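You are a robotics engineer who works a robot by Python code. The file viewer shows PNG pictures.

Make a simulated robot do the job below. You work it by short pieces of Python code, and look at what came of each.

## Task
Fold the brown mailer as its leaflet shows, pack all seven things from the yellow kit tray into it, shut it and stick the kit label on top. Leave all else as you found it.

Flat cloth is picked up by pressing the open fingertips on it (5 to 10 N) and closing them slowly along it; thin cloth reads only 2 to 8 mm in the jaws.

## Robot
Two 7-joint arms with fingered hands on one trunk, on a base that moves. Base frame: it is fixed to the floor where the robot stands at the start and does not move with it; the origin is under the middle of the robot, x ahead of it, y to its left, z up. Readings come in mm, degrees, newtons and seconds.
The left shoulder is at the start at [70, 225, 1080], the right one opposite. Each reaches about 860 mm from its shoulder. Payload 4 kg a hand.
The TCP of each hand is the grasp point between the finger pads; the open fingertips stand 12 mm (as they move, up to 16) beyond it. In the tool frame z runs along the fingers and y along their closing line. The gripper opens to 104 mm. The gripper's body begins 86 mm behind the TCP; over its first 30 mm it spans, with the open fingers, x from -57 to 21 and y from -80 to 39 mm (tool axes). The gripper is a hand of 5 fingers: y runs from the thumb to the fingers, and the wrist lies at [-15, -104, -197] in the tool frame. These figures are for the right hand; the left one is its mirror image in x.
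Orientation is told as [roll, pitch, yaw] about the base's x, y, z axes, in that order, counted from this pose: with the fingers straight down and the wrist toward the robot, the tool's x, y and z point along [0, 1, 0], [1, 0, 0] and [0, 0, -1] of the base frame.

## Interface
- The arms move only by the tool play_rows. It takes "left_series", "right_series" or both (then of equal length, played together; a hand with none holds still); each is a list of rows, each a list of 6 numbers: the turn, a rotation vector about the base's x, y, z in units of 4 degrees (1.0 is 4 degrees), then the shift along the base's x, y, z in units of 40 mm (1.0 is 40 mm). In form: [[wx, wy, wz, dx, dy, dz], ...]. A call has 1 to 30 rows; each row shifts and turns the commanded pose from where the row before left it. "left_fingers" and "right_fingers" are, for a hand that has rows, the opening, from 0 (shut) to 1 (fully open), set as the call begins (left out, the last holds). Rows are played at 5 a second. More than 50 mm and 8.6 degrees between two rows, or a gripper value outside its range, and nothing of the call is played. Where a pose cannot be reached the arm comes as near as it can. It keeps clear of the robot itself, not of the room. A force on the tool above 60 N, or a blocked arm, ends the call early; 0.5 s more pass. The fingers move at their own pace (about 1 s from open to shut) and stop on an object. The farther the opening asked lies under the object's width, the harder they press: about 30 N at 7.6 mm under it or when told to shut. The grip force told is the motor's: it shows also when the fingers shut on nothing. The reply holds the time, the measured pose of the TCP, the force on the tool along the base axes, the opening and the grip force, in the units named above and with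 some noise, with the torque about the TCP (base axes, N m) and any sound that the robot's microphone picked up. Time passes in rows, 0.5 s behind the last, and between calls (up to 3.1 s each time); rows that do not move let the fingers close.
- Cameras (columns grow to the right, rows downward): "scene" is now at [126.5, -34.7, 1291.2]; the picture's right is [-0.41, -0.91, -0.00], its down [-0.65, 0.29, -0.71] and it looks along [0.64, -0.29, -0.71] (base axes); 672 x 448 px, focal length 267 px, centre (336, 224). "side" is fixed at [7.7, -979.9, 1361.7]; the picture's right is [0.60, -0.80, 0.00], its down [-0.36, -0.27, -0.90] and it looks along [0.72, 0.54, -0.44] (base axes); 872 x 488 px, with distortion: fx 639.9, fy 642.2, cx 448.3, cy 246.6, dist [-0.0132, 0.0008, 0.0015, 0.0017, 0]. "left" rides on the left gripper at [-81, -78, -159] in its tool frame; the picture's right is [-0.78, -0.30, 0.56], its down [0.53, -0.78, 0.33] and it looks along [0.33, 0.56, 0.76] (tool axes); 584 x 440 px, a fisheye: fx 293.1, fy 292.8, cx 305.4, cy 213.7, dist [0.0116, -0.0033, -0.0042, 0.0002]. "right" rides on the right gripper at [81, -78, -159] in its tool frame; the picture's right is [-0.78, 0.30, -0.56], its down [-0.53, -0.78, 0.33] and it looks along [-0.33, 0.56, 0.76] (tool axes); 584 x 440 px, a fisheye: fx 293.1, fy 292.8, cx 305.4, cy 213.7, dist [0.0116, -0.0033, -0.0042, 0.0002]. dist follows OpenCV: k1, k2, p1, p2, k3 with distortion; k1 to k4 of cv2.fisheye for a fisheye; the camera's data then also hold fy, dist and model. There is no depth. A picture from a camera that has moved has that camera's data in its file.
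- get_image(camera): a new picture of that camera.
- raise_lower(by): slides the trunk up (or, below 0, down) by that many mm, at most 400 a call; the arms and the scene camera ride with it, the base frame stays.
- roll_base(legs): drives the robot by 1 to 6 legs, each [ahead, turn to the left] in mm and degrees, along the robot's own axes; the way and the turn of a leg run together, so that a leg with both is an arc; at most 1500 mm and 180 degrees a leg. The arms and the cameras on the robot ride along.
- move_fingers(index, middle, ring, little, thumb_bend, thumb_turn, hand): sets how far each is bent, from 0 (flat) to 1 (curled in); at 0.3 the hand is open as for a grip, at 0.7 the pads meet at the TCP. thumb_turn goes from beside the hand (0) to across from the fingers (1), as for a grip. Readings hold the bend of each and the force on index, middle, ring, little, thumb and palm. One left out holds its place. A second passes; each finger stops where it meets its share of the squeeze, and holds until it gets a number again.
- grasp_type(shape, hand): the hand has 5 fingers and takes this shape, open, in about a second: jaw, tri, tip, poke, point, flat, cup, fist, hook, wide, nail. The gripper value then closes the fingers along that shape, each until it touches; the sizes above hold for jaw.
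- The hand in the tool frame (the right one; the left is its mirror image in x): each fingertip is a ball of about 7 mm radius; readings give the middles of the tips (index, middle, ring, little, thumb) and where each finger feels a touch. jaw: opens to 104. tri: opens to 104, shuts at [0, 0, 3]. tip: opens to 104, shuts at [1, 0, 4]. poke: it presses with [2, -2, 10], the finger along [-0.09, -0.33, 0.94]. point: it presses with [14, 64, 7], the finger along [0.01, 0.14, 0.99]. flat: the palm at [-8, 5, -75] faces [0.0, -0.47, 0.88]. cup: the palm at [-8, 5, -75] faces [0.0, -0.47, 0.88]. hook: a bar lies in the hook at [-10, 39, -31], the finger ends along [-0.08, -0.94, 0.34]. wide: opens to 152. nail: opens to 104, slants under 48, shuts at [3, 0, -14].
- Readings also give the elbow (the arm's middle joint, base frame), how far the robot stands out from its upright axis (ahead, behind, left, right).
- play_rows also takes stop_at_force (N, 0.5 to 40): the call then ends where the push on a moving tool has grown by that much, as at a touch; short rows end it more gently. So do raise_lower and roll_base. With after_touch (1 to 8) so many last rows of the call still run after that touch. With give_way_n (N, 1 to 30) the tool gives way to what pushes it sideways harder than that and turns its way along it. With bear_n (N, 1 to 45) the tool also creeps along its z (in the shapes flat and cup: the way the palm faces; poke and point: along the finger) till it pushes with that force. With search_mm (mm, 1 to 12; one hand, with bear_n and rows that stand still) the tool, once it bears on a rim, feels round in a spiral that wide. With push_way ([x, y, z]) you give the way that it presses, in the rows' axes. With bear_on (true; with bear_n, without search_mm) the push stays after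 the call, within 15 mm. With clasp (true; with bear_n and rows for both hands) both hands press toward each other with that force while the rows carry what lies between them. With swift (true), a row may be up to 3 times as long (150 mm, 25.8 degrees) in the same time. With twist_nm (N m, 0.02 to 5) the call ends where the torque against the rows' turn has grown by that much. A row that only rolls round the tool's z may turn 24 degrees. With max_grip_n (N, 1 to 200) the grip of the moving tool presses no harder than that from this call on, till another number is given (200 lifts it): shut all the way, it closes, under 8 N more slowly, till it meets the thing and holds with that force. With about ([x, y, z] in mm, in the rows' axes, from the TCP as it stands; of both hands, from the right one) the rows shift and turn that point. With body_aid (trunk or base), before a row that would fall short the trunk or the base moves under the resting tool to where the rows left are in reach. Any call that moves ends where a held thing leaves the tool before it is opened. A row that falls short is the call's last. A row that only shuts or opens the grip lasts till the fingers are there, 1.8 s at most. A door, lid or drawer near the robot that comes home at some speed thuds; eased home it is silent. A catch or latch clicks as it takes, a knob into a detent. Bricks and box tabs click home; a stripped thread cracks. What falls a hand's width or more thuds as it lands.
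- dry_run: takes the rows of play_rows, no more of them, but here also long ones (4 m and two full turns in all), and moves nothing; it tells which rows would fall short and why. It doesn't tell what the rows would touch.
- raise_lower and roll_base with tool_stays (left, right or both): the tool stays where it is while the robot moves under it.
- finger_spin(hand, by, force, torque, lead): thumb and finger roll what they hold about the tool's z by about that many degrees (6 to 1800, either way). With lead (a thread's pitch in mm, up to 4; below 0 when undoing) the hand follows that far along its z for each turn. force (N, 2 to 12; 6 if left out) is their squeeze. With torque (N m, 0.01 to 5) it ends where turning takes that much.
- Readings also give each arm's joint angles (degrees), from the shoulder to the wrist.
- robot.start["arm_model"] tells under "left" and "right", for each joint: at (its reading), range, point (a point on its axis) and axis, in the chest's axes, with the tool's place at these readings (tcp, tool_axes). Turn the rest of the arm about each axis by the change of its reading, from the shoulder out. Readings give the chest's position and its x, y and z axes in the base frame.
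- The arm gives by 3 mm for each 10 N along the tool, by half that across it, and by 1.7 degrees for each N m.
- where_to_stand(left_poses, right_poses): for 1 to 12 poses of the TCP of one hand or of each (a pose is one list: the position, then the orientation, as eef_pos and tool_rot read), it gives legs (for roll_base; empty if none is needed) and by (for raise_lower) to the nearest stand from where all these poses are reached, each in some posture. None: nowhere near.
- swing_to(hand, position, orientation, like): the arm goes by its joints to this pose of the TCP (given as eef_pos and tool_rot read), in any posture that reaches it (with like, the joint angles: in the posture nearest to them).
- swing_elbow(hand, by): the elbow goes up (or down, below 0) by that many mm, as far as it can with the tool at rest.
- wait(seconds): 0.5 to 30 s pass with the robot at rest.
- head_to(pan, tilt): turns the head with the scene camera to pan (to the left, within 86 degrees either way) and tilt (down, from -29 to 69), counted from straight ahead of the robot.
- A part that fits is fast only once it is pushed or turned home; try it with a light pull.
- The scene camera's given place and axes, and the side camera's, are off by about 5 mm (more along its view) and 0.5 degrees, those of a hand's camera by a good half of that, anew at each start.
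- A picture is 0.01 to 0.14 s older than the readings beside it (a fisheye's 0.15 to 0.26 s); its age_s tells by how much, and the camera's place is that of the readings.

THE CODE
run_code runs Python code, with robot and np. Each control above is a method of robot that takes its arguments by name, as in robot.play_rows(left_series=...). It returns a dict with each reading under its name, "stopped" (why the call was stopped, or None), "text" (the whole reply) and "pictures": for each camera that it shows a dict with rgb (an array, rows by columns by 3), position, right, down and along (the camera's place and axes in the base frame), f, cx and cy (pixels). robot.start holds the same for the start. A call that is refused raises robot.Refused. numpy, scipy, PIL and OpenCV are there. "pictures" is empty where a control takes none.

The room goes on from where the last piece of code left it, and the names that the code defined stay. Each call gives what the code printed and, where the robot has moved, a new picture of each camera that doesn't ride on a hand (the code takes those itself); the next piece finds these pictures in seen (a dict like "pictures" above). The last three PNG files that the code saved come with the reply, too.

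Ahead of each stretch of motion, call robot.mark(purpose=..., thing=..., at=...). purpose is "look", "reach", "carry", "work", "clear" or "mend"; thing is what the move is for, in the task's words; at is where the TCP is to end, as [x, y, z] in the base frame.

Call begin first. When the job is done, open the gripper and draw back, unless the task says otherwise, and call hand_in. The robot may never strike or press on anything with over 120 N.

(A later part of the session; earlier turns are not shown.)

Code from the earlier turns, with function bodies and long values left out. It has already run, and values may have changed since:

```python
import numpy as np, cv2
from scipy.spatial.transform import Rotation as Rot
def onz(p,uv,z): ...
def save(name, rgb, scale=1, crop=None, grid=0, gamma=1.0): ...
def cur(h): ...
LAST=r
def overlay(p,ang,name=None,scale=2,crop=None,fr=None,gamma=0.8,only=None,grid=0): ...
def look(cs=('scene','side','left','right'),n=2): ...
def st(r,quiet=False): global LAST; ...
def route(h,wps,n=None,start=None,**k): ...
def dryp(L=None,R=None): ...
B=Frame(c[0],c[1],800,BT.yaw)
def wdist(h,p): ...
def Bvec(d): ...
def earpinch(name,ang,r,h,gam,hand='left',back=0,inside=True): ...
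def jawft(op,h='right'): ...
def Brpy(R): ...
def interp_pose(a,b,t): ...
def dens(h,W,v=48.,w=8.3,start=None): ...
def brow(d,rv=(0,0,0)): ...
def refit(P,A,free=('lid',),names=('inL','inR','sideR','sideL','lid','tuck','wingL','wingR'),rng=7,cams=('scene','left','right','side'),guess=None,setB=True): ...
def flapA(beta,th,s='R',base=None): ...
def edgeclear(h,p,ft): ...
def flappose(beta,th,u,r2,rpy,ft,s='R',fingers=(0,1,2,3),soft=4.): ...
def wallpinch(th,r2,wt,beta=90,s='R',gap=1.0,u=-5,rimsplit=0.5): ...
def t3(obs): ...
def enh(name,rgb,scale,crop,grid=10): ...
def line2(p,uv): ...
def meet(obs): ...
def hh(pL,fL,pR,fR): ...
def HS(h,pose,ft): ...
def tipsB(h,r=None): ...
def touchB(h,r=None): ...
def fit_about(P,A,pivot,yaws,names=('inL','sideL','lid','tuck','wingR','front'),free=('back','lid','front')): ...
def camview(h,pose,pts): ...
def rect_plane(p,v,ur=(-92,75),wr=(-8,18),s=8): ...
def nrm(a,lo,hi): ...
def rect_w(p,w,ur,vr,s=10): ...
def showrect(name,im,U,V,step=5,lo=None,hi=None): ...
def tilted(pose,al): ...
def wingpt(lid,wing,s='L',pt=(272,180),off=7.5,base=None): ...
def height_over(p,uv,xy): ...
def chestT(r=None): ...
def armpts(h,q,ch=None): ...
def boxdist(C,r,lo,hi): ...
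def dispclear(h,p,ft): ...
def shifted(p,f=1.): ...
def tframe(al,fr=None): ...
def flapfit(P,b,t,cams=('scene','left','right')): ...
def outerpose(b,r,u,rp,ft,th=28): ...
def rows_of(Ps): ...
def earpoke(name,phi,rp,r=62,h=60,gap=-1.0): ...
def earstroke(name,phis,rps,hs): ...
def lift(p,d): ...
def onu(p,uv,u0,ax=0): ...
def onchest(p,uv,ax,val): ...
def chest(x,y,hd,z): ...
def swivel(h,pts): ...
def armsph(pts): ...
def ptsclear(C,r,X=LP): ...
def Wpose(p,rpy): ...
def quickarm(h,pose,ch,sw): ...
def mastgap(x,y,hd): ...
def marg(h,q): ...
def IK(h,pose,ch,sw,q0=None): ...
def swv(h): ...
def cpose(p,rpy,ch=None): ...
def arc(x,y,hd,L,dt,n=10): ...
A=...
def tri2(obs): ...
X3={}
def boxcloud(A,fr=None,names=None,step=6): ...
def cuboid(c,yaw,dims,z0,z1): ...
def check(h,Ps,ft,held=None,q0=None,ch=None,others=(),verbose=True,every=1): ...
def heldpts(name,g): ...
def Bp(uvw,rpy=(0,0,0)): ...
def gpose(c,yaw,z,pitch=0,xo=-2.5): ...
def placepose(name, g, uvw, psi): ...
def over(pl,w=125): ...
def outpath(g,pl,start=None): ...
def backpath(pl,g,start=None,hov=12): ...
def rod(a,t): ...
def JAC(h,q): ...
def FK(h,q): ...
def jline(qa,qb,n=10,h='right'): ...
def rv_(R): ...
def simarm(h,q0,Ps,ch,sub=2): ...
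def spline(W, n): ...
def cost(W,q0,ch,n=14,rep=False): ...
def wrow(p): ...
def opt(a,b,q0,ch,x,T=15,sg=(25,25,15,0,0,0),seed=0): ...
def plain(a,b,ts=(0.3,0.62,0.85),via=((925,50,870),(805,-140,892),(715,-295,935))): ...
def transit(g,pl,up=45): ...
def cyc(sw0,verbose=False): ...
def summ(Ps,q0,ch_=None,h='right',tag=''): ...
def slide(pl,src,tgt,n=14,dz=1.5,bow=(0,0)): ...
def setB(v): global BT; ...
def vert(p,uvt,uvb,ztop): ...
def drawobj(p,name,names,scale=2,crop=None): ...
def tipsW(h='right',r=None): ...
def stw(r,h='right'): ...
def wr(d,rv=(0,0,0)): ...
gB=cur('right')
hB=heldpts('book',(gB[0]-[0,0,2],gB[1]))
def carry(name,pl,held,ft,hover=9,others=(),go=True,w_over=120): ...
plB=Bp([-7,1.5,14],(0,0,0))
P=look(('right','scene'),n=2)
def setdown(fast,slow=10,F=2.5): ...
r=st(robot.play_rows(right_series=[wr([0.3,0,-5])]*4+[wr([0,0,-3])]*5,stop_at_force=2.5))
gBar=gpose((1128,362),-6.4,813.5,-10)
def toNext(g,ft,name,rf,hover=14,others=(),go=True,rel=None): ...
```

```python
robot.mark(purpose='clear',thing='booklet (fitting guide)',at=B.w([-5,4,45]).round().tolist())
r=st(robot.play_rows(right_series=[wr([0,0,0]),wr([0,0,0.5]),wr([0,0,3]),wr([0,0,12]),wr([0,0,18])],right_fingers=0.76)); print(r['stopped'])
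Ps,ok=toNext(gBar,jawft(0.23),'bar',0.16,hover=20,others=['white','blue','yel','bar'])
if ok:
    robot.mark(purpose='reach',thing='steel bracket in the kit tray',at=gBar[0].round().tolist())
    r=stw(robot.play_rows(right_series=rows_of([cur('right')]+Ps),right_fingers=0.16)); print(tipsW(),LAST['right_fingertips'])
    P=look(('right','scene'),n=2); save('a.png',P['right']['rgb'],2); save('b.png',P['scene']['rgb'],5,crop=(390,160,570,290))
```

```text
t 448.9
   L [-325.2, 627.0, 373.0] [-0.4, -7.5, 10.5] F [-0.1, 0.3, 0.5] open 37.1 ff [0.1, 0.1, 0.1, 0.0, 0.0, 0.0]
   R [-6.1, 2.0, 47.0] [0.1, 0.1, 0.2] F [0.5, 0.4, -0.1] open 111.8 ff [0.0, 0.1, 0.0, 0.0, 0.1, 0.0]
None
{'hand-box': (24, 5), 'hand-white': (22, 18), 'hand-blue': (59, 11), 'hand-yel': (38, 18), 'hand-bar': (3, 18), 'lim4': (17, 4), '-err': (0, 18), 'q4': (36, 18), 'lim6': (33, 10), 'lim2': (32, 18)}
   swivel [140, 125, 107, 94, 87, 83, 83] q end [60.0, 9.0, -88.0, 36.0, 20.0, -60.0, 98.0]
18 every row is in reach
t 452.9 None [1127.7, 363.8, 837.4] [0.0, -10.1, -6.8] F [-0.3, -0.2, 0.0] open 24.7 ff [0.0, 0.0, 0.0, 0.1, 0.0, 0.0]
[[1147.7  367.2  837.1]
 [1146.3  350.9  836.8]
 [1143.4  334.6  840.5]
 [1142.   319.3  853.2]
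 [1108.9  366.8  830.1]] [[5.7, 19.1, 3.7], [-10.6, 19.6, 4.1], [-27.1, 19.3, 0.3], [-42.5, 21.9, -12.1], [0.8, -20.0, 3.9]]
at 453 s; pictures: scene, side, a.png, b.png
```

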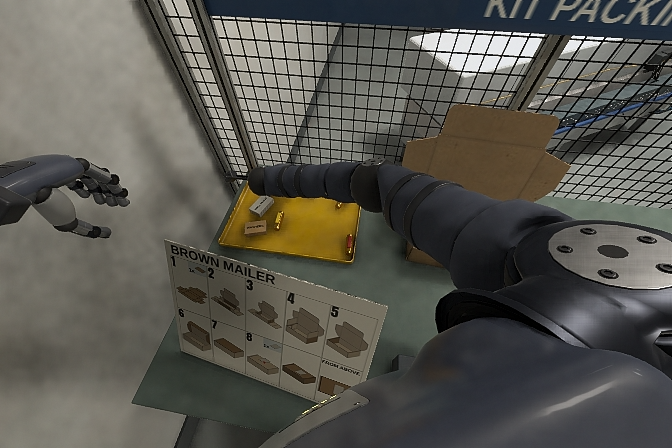

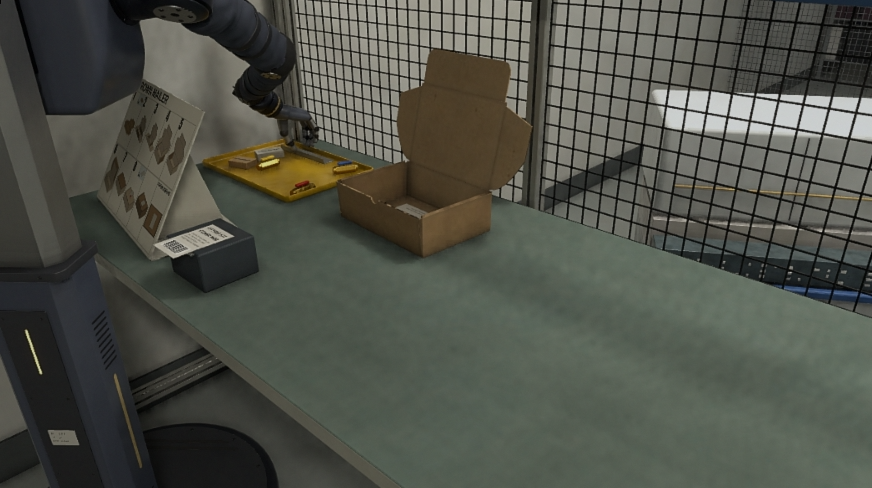

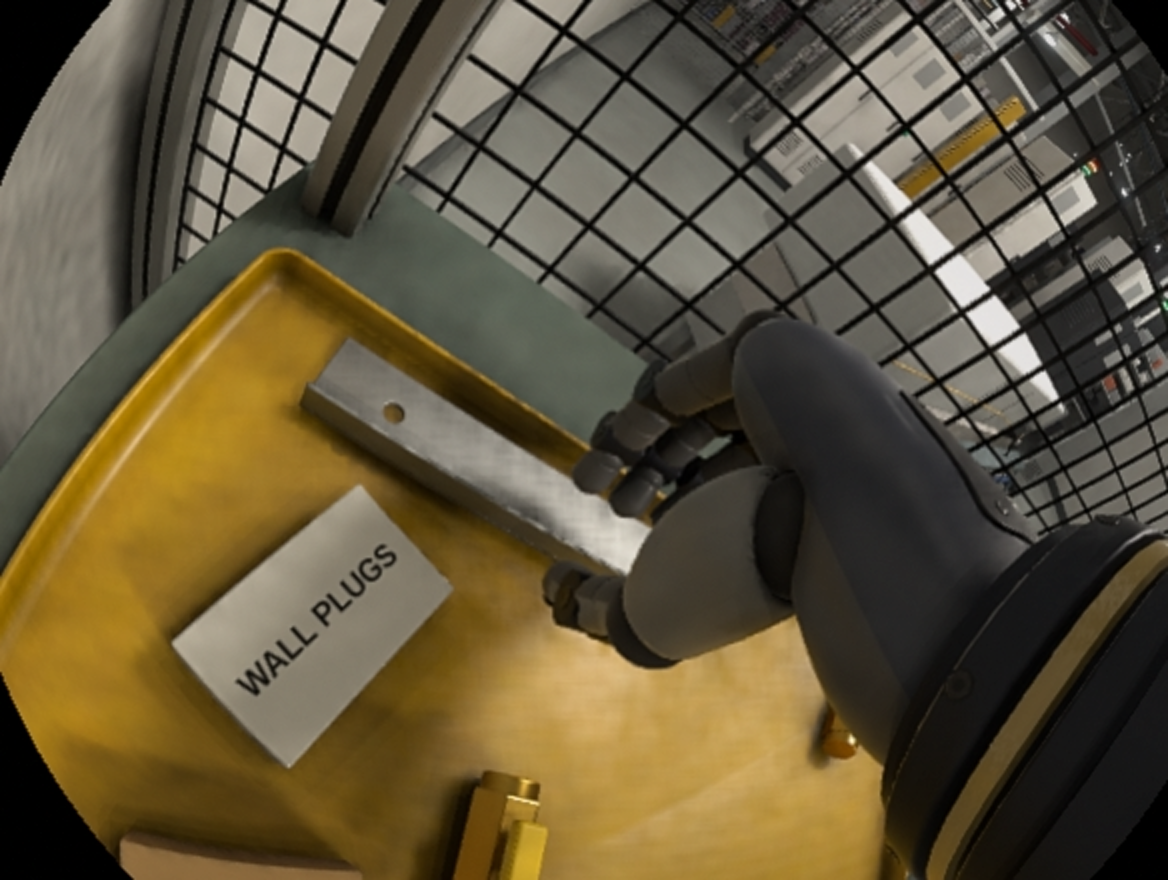

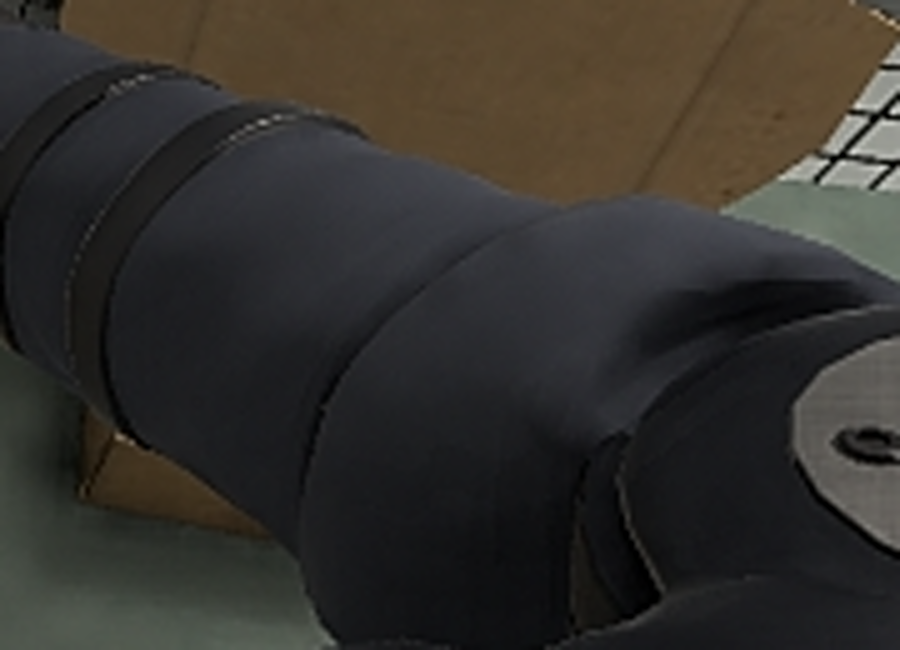

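```python
r=stw(robot.play_rows(right_series=[wr([0.1,0,-4],[0,0.5,0])]*4+[wr([0,0,-2])]*3,right_fingers=0.115,stop_at_force=2.5)); print(tipsW())
r=stw(robot.play_rows(right_series=[wr([0,0,-0.4])]*2+[wr([0,0,0])],right_fingers=0.0,max_grip_n=26)); print(tipsW(),r['right_touch'])
```

```text
>> stopped in row 7 (right hand): the force on the tool changed by as much as was asked; the commanded pose now lies on the row's line, as far along as the tool got
t 454.9 stopped in row 7 (right hand): the force on the tool changed by as much as was asked; the commanded pose now lies on the row's line, as far along as the tool got [1127.9, 366.9, 820.1] [0.1, -8.3, -6.9] F [-0.2, 0.0, 0.8] open 16.0 ff [0.0, 0.0, 0.0, 0.0, 0.3, 0.0]
[[1143.9  371.   818.6]
 [1142.7  353.9  819. ]
 [1140.6  338.   823. ]
 [1138.5  321.8  835. ]
 [1111.8  370.   815. ]]
t 456.4 None [1128.0, 367.2, 819.6] [0.1, -8.3, -6.8] F [0.0, -0.7, 2.1] open 0.0 ff [15.0, 5.6, 4.1, 0.0, 24.7, 0.1]
[[1134.4  373.4  815.4]
 [1132.5  356.3  815.5]
 [1129.9  337.9  820.1]
 [1122.5  326.2  832. ]
 [1124.1  369.2  815.8]] [[7.0, 1.3, 4.6], [-9.5, 0.9, 3.1], [-27.6, -0.2, 0.6], None, [0.4, -0.5, 2.6]]
at 456 s; pictures: scene, side
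```

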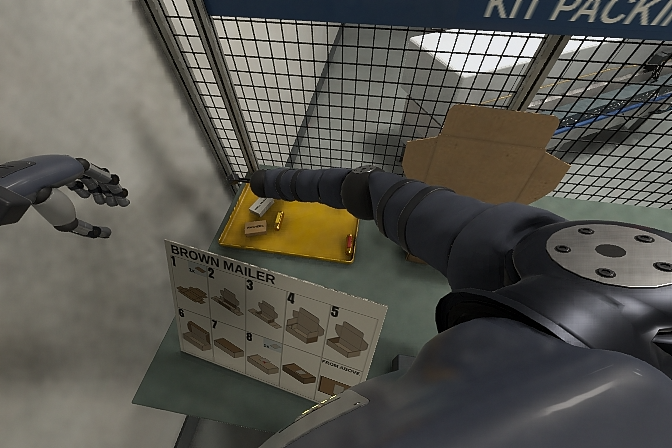

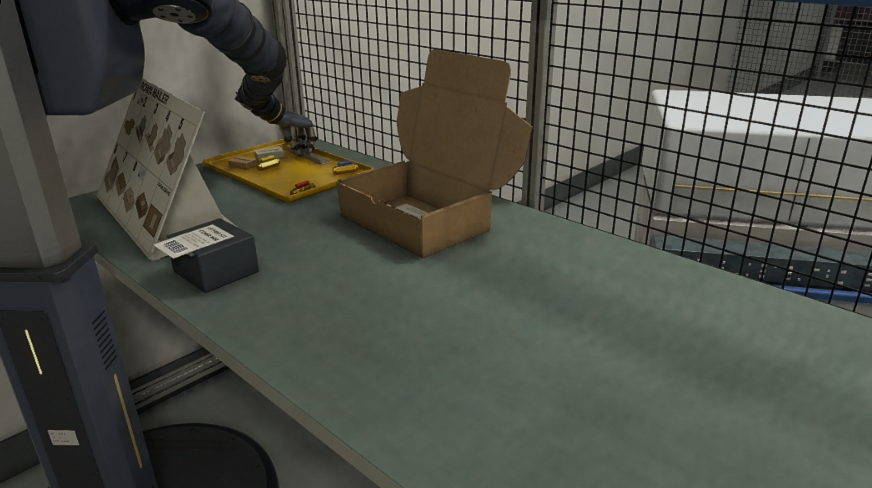

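```python
gBar=cur('right')
robot.mark(purpose='carry',thing='steel bracket',at=B.w([47,0,20]).round().tolist())
r=stw(robot.play_rows(right_series=[wr([-d*0.25,-d*0.1,d]) for d in (3,6,10,13,12)])); print(r['right_touch'],r['right_torque'])
P=look(('right','side'),n=3); save('a.png',P['right']['rgb'],2); save('b.png',P['side']['rgb'],6,crop=(215,105,380,205))
```

```text
t 457.8 None [1115.0, 360.2, 862.2] [0.1, -8.4, -6.9] F [-0.4, 0.8, -1.2] open 0.0 ff [15.6, 5.9, 2.1, 0.0, 23.4, 0.1]
[[6.6, 1.7, 3.8], [-9.6, -1.0, 3.4], [-26.5, -0.7, 0.1], None, [0.0, -1.3, 3.7]] [-0.02, 0.0, 0.02]
at 458 s; pictures: scene, side, a.png, b.png
```

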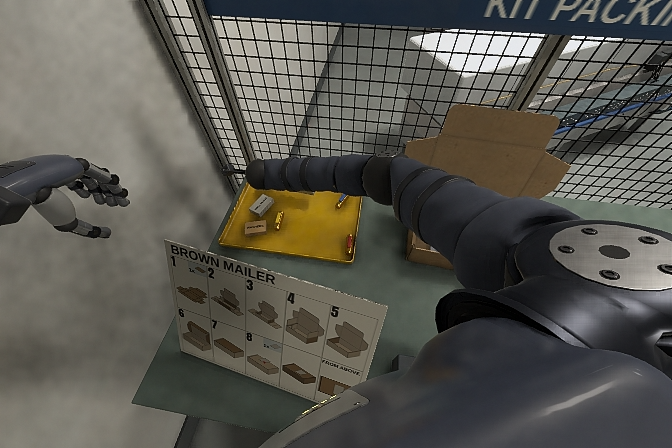

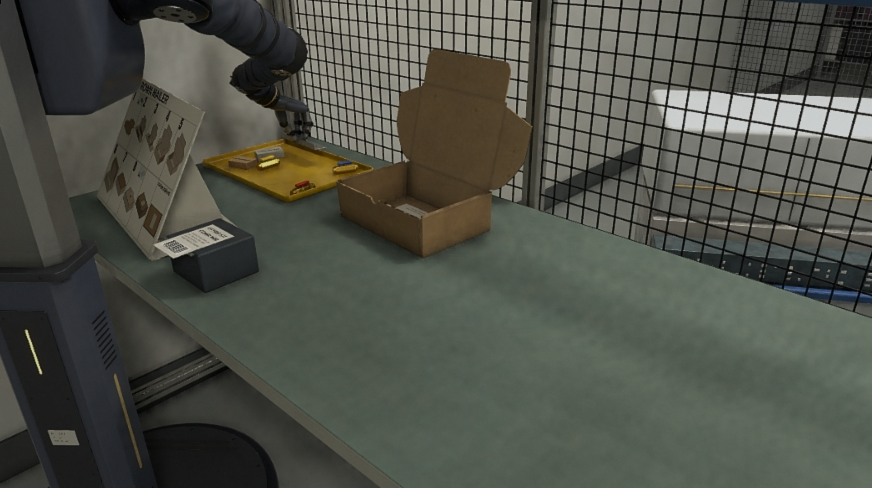

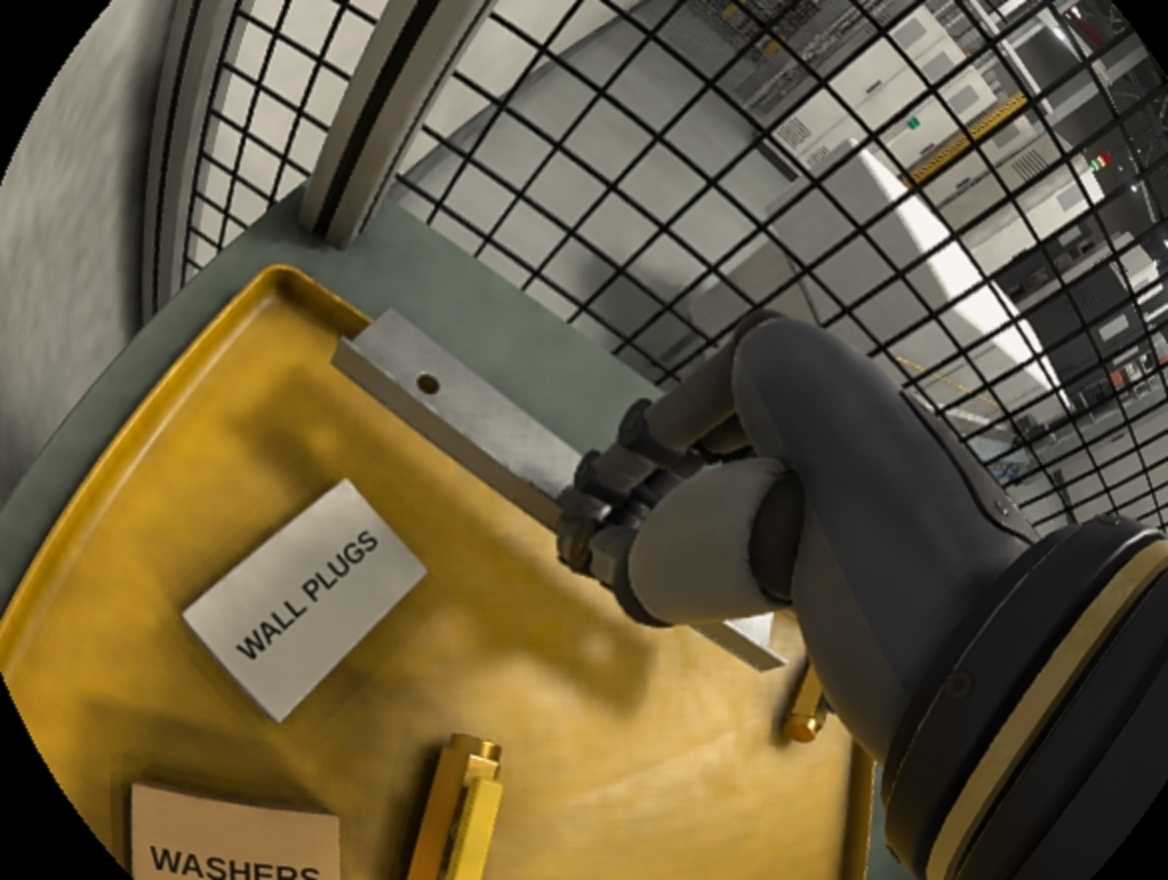

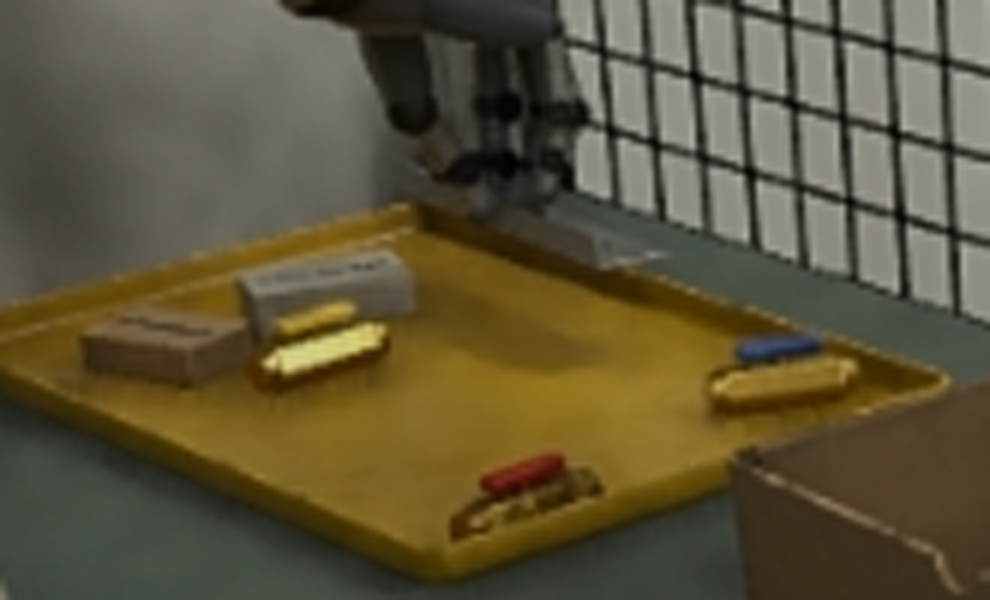

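```python
pr=cur('right'); zt=pr[0][2]+0.5
e1=np.ravel(onz(P['right'],(172,168.5),zt)); e2=np.ravel(onz(P['right'],(393,331),zt)); e3=np.ravel(onz(P['right'],(195.5,154),zt-12))
hd=np.degrees(np.arctan2(*(e1-e2)[[1,0]]))-90; mid=(e1+e2)/2
print(e1.round(1),e2.round(1),e3.round(1),np.linalg.norm(e1-e2).round(1),round(hd,1),(mid-pr[0]).round(1))
D=Rot.from_euler('z',B.yaw-hd,degrees=True).as_matrix()
plBar=(B.w([48.5,0,26])+D@(pr[0]-mid),D@pr[1]); print(B.l(plBar[0]))
hBar=(np.vstack([cuboid(mid[:2],hd,(2.5,197),zt-14.5,zt),cuboid(mid[:2]+17*np.array([np.cos(np.radians(hd)),np.sin(np.radians(hd))]),hd,(36,197),zt-14.5,zt-12)])-pr[0])@pr[1]
r=carry('steel bracket',plBar,hBar,np.array(LAST['right_fingertips']),hover=18,others=['red','blue'],go=False)
```

```text
[1136.7  457.5  862.7] [1094.1  262.6  862.7] [1166.7  449.2  850.7] 199.6 -12.3 [ 0.4 -0.2  0.5]
[48.05902217  0.06865378 25.5       ]
{'hand-box': (14, 17), 'hand-blue': (57, 3), 'held-box': (12, 17), 'held-blue': (34, 2), 'lim6': (32, 5), '-err': (0, 17), 'lim4': (18, 9), 'lim7': (34, 17)}
   swivel [81, 85, 93, 106, 125, 138] q end [44.0, 95.0, -107.0, 104.0, -17.0, -38.0, 137.0]
18 every row is in reach
at 458 s; pictures: scene, side
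```

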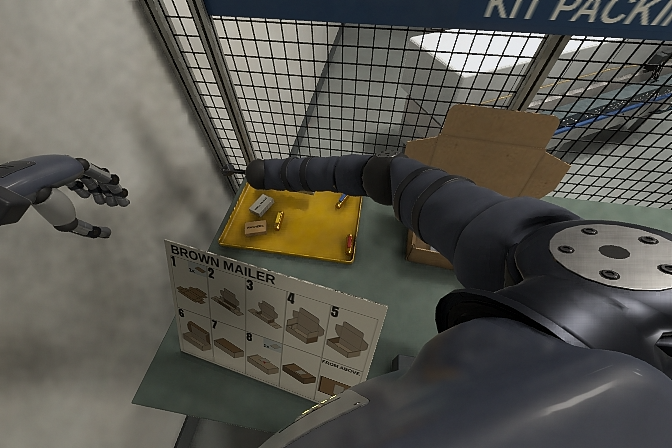

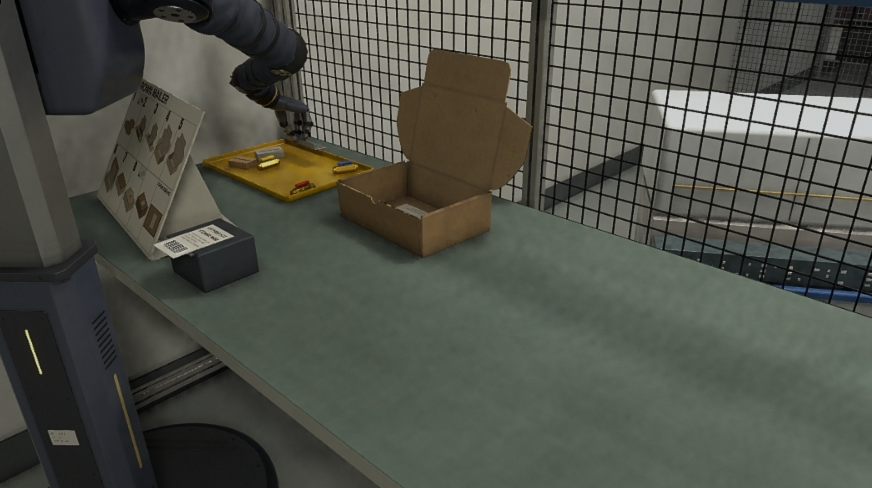

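```python
r=carry('steel bracket',plBar,hBar,np.array(LAST['right_fingertips']),hover=14,others=['red','blue'])
P=look(('right','side'),n=3); overlay(P['right'],A,'a.png',2,only=['base','back','inL','inR'])
```

```text
{'hand-box': (14, 17), 'hand-blue': (57, 3), 'held-box': (11, 17), 'held-blue': (34, 2), 'lim6': (32, 5), '-err': (0, 17), 'lim4': (18, 9), 'lim7': (33, 17)}
   swivel [81, 85, 93, 107, 125, 139] q end [44.0, 94.0, -107.0, 103.0, -17.0, -38.0, 138.0]
18 every row is in reach
t 461.9
   L [-325.6, 626.9, 373.2] [-0.4, -7.5, 10.5] F [-0.5, 0.6, -0.4] open 37.1 ff [0.0, 0.0, 0.1, 0.0, 0.0, 0.0]
   R [49.6, 0.5, 39.8] [0.0, -8.3, 5.8] F [-0.4, 0.0, -2.4] open 0.0 ff [16.9, 5.0, 2.0, 0.1, 23.9, 0.0]
None [45.2, 93.5, -108.8, 102.7, -17.5, -37.9, 138.4]
at 462 s; pictures: scene, side, a.png
```

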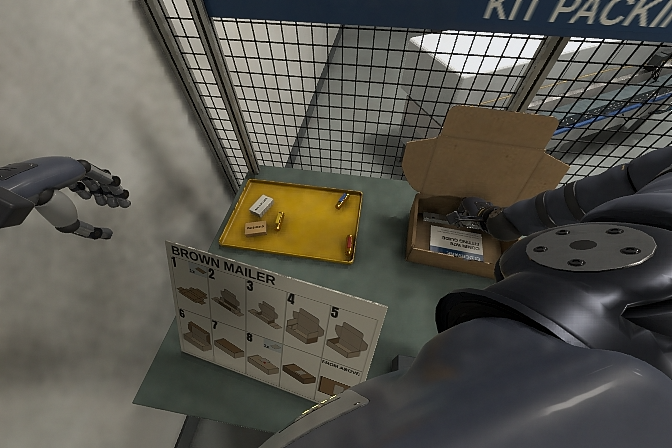

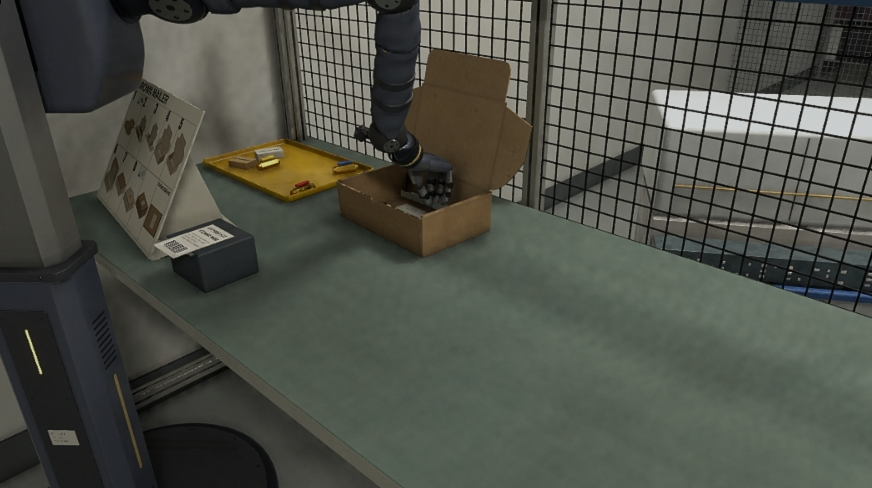

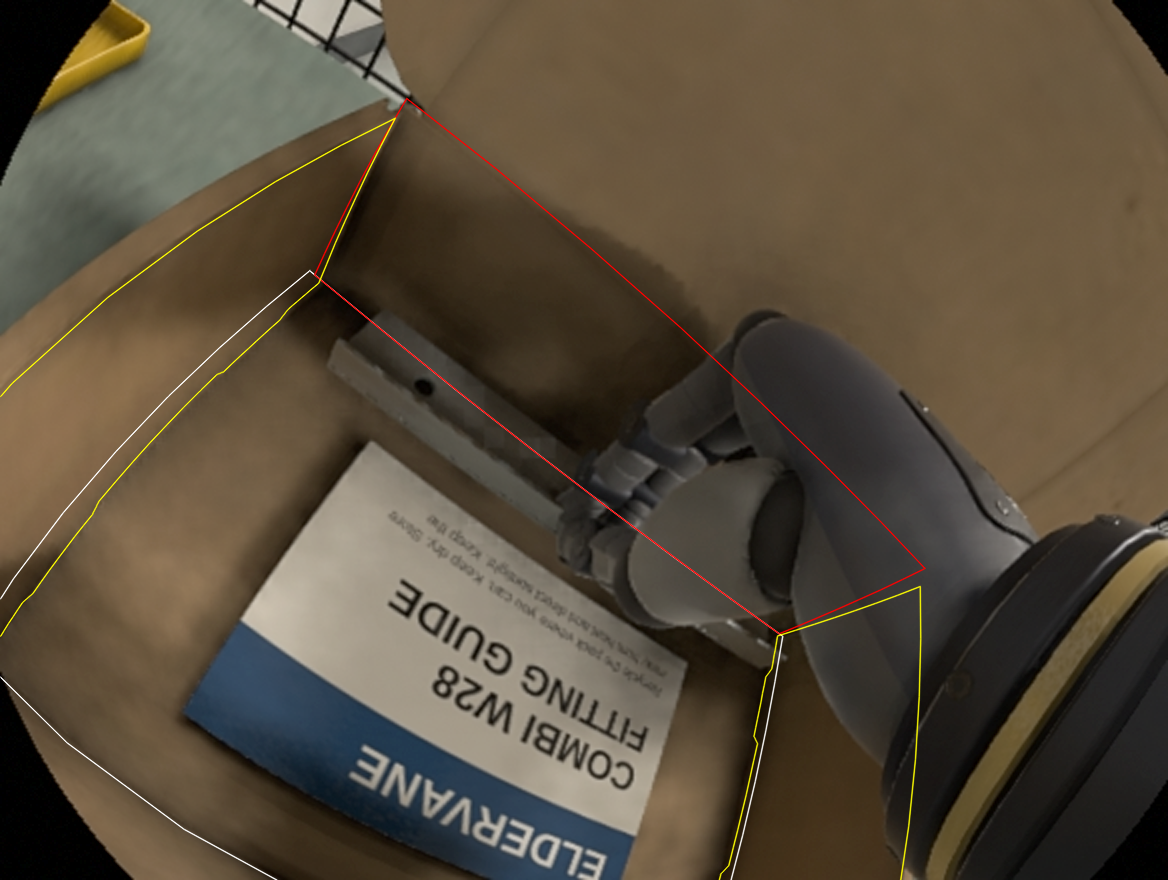

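```python
for uv in [(185.5,220.5),(343.5,331.5),(93,355)]: print(B.l(np.ravel(onz(P['right'],uv,811.6))).round(1))
zt=cur('right')[0][2]
for uv,z in [((170.5,168.5),zt),((393,331),zt),((191,155),zt-12)]: print(B.l(np.ravel(onz(P['right'],uv,z))).round(1))
r=st(robot.play_rows(right_series=[wr([0,0,-4])]*2+[wr([0,0,-3])]*5,stop_at_force=3)); print(r['stopped'],touchB('right'))
```

```text
[43.1 73.8 11.6]
[ 42.3 -73.5  11.6]
[-60.   73.7  11.6]
[48.2 99.5 39.8]
[  50.1 -100.7   39.8]
[76.6 99.  27.8]
t 463.6
   L [-325.5, 626.9, 373.0] [-0.4, -7.5, 10.5] F [0.6, 0.5, 0.3] open 37.1 ff [0.0, 0.1, 0.0, 0.1, 0.0, 0.0]
   R [50.2, 0.4, 24.4] [0.0, -8.2, 5.8] F [1.1, 0.3, -2.0] open 0.0 ff [18.4, 4.6, 2.1, 0.0, 25.1, 0.0]
   >> stopped in row 6 (right hand): the force on the tool changed by as much as was asked; the commanded pose now lies on the row's line, as far along as the tool got
stopped in row 6 (right hand): the force on the tool changed by as much as was asked; the commanded pose now lies on the row's line, as far along as the tool got [[51.6, 8.0, 21.1], [51.8, -10.8, 21.1], [52.7, -26.5, 23.2], None, [49.9, 0.6, 19.3]]
at 464 s; pictures: scene, side
```

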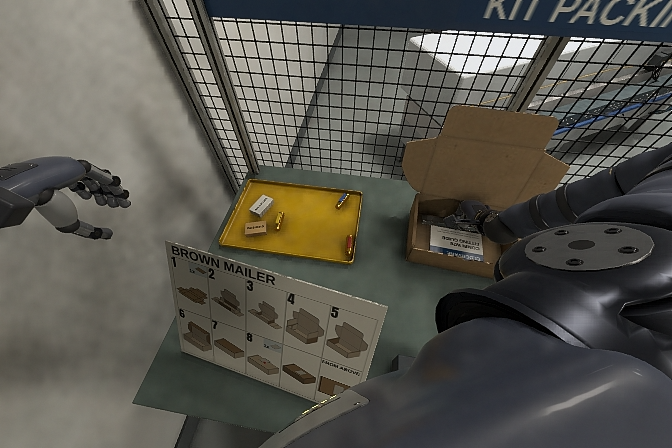

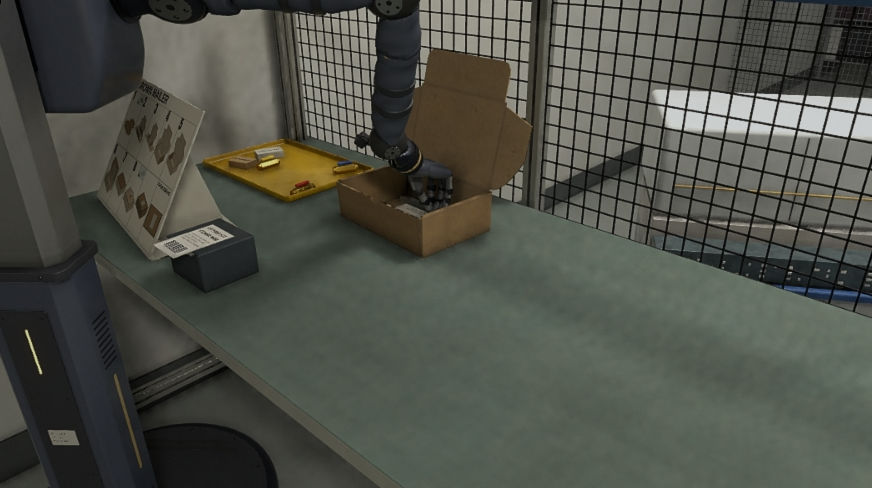

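```python
def release(name,rf,up=(0,0.5,3,12,18),back=0):
    pr=cur('right'); robot.mark(purpose='clear',thing=name,at=(pr[0]+[0,0,sum(up)]).round().tolist())
    r=st(robot.play_rows(right_series=[brow([-back*d/sum(up),0,d]) for d in up],right_fingers=rf)); print(r['stopped']); return r
release('steel bracket',0.09,back=8)
P=look(('right',),n=2); save('a.png',P['right']['rgb'],1.5)
gW=gpose((1072.4,433.9),63.4,816)
Ps,ok=toNext(gW,jawft(0.6),'white',0.41,hover=24,others=['white','blue','yel','brown'])
if ok:
    robot.mark(purpose='reach',thing='white carton (wall plugs) in the kit tray',at=gW[0].round().tolist())
    r=stw(robot.play_rows(right_series=rows_of([cur('right')]+Ps),right_fingers=0.41)); print(tipsW())
    P=look(('right','left'),n=2); drawobj(P['right'],'b.png',X3,2); save('c.png',P['left']['rgb'],4,crop=(340,60,584,260))
```

```text
t 465.9
   L [-326.0, 627.1, 373.2] [-0.4, -7.5, 10.5] F [0.5, 0.4, -0.1] open 37.1 ff [0.1, 0.0, 0.0, 0.1, 0.0, 0.0]
   R [41.6, 2.9, 58.9] [-0.1, -8.3, 5.8] F [0.5, -0.1, 0.2] open 14.2 ff [0.0, 0.0, 0.0, 0.1, 0.0, 0.0]
None
{'hand-box': (8, 0), 'hand-white': (11, 19), 'hand-yel': (13, 19), 'hand-brown': (35, 19), 'lim4': (20, 4), '-err': (0, 19), 'q4': (34, 19), 'lim3': (53, 15), 'lim2': (36, 19)}
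   swivel [141, 129, 113, 99, 93, 93, 89] q end [63.0, 13.0, -89.0, 34.0, 85.0, -28.0, -10.0]
19 every row is in reach
t 470.2 None [1070.2, 430.9, 841.9] [0.0, 0.2, 63.2] F [0.5, -0.2, 0.1] open 62.5 ff [0.0, 0.0, 0.0, 0.0, 0.0, 0.0]
[[1081.8  467.7  837.6]
 [1097.4  459.3  837.9]
 [1111.8  453.2  841.5]
 [1126.2  447.7  853.9]
 [1052.2  395.1  837.5]]
at 470 s; pictures: scene, side, a.png, b.png, c.png
```

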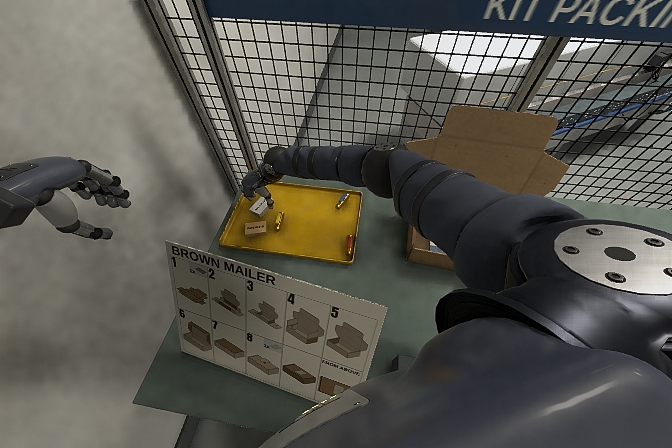

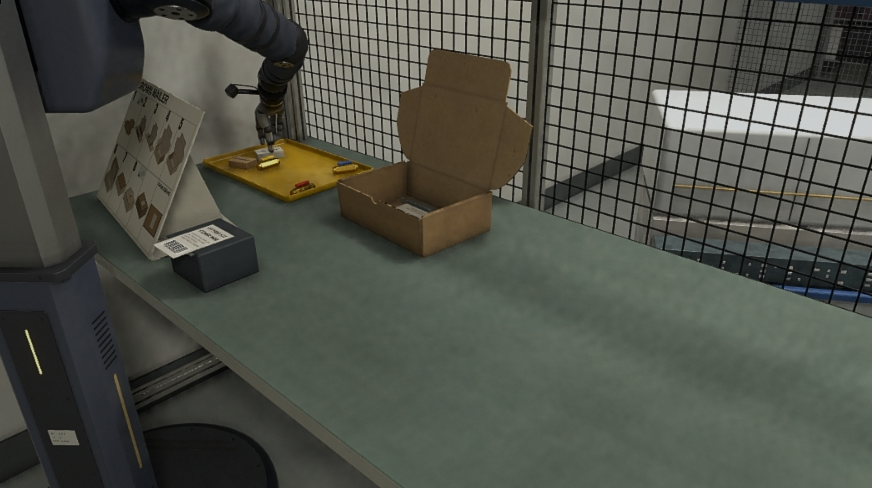

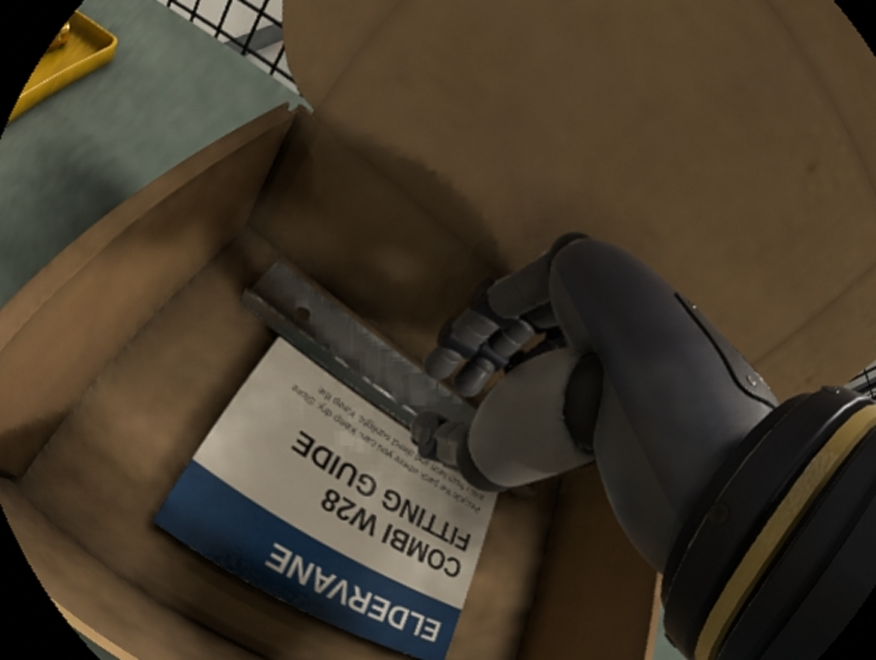

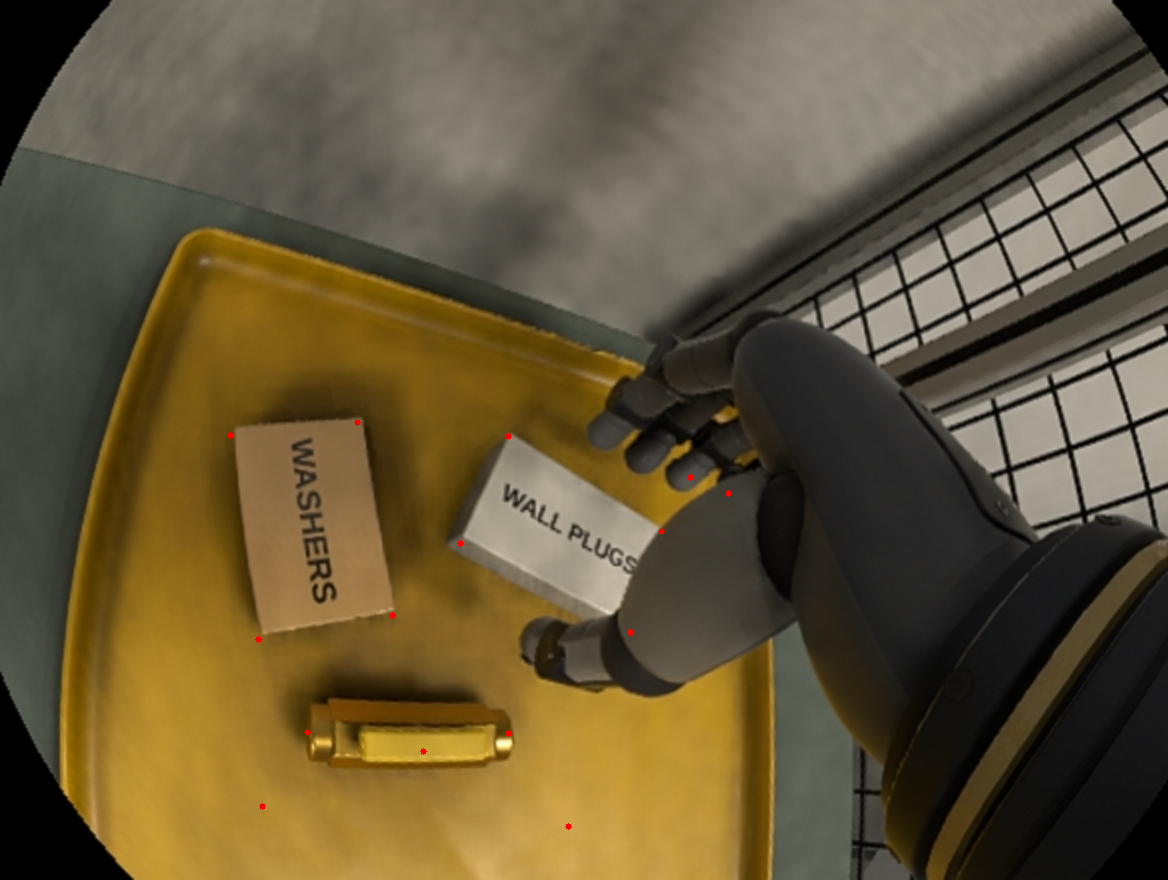

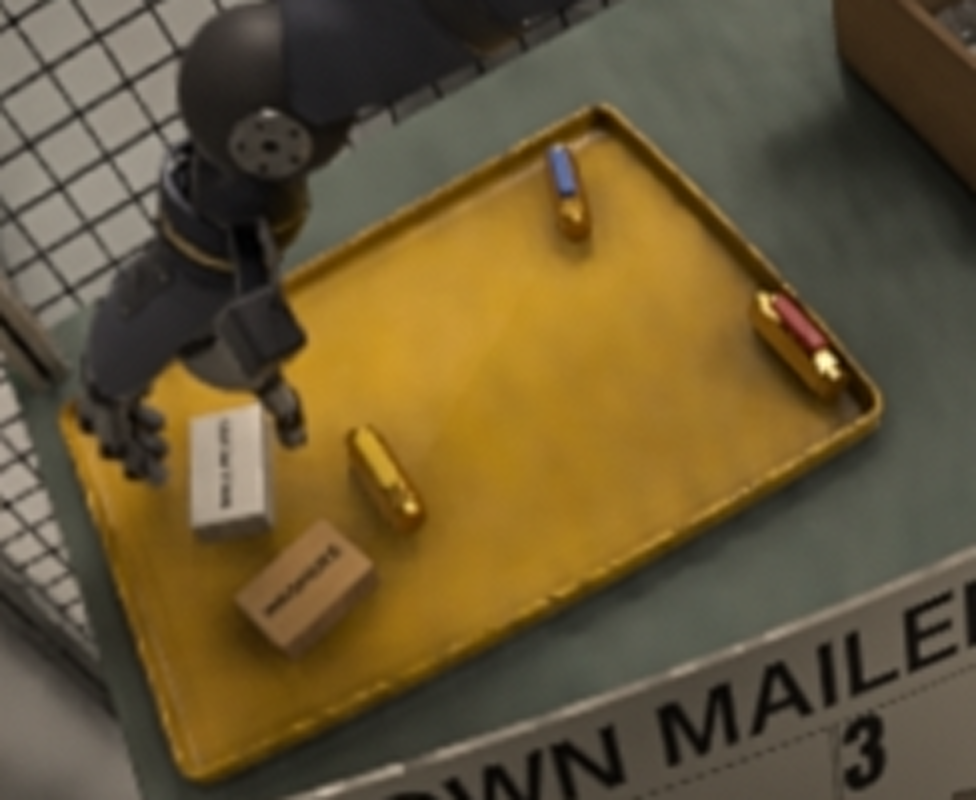

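```python
def grip(g,F=18,rf=0.0):
    pr=cur('right'); Ps=route('right',[g],v=10)
    st(robot.play_rows(right_series=rows_of([pr]+Ps)),True)
    r=stw(robot.play_rows(right_series=[wr([0,0,0])]*3,right_fingers=rf,max_grip_n=F)); print(tipsW()[[0,1,4]].tolist(),r['right_touch']); return r
def carry2(name,key,uvw,psi=0,hover=7,others=(),dz=2.0,go=True):
    pr=cur('right'); g=(pr[0]-[0,0,dz],pr[1]); pl=placepose(key,g,uvw,psi); held=heldpts(key,g)
    ov=over(pl,122); mid=(B.w([min(-12,B.l(pl[0])[0]),225,122]),interp_pose(pr,pl,0.75)[1])
    Ps=[(pr[0]+[0,0,d],pr[1]) for d in (4,14)]; Ps+=route('right',[(pr[0]+[0,-5,48],pr[1]),mid,ov,lift(pl,[0,0,hover+12])],start=Ps[-1]); Ps+=[lift(pl,[0,0,hover])]
    check('right',Ps,np.array(LAST['right_fingertips']),held,others=others); d=dryp(R=Ps+[pl]); print(len(Ps),d,B.l(pl[0]).round(1))
    if go and 'every row' in d:
        robot.mark(purpose='carry',thing=name,at=pl[0].round().tolist())
        r=robot.play_rows(right_series=rows_of([pr]+Ps)); st(r); print(r['stopped'],LAST['right_joint angles']); return r
r=grip((gW[0]+[0,1.5,0],gW[1]),18)
if 36<r['right_opening']<48:
    r=carry2('white carton (wall plugs)','white',(7,38,11.6),others=['yel','brown','blue','red'])
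    P=look(('right',),n=2); save('a.png',P['right']['rgb'],1.5)
    if r and not r['stopped']:
        r=st(robot.play_rows(right_series=[wr([0,0,-2.5])]*5,stop_at_force=2.5))
```

```text
t 473.2 None [1070.4, 436.6, 819.2] [-0.1, 0.1, 63.2] F [-0.1, 0.5, -0.4] open 35.1 ff [10.1, 4.3, 2.8, 0.0, 17.2, 0.1]
[[1075.7, 461.5, 815.5], [1090.2, 452.8, 816.5], [1057.2, 412.9, 815.9]] [[6.2, 19.9, 4.1], [-11.5, 18.9, 2.9], [-26.8, 18.0, 0.1], None, [0.8, -23.3, 2.8]]
at 473 s; pictures: scene, side
```

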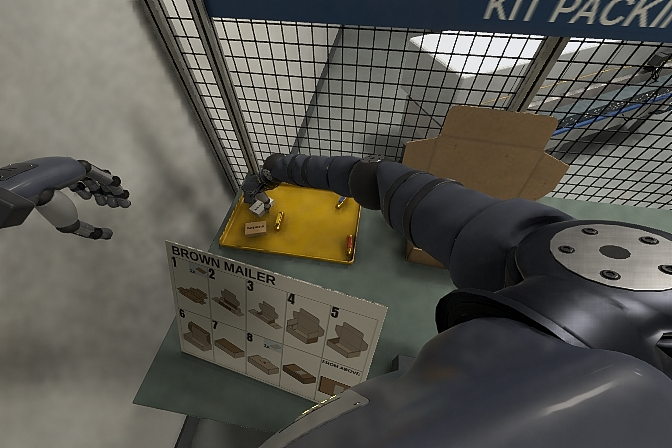

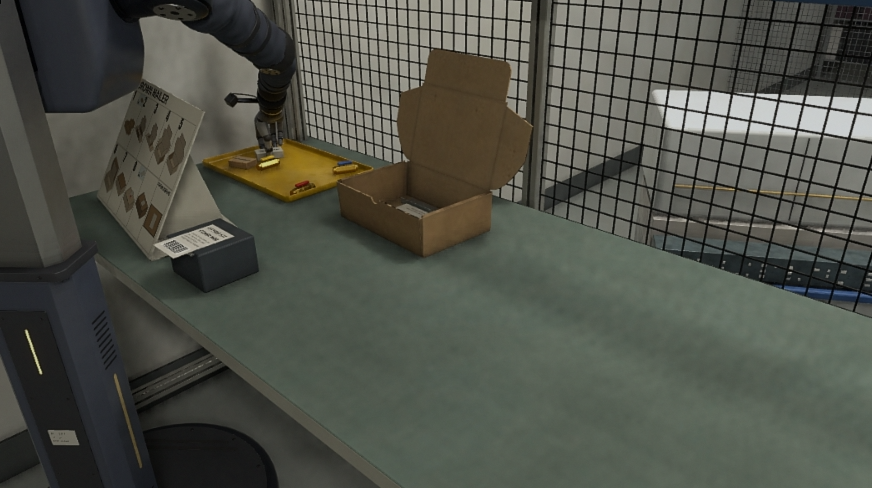

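```python
r=carry2('white carton (wall plugs)','white',(7,38,11.6),others=['yel','brown','blue','red'])
P=look(('right',),n=2); save('a.png',P['right']['rgb'],1.5)
if r and not r['stopped']:
    r=st(robot.play_rows(right_series=[wr([0,0,-2.5])]*5,stop_at_force=2.5))
```

```text
{'hand-box': (26, 15), 'hand-yel': (26, 0), 'hand-brown': (39, 0), 'held-box': (23, 14), 'held-yel': (31, 4), 'held-brown': (27, 1), 'held-blue': (59, 8), 'lim2': (36, 0), '-err': (0, 21), 'q4': (35, 0), 'lim3': (53, 4), 'lim4': (20, 14)}
   swivel [85, 91, 92, 95, 103, 116, 130, 136] q end [44.0, 91.0, -104.0, 110.0, 4.0, -44.0, 125.0]
22 every row is in reach [ 8.5 41.  25.8]
t 478.1
   L [-325.3, 627.0, 373.0] [-0.4, -7.5, 10.5] F [-0.5, 0.4, 0.0] open 37.1 ff [0.0, 0.1, 0.0, 0.0, 0.0, 0.0]
   R [8.6, 43.0, 32.2] [-0.2, 0.2, 0.4] F [-0.7, -0.2, -0.7] open 32.8 ff [9.4, 4.8, 2.8, 0.0, 16.9, 0.0]
None [45.5, 91.5, -104.1, 110.3, 4.3, -44.1, 123.6]
t 479.5
   L [-325.6, 626.9, 373.0] [-0.4, -7.5, 10.5] F [0.8, 0.2, -0.6] open 37.1 ff [0.1, 0.1, 0.1, 0.0, 0.1, 0.0]
   R [6.5, 42.5, 28.0] [-0.2, 0.1, 0.4] F [0.9, -0.0, 1.0] open 32.8 ff [9.9, 4.6, 2.6, 0.0, 17.2, 0.0]
   >> stopped in row 4 (right hand): the force on the tool changed by as much as was asked; the commanded pose now lies on the row's line, as far along as the tool got
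at 479 s; pictures: scene, side, a.png
```

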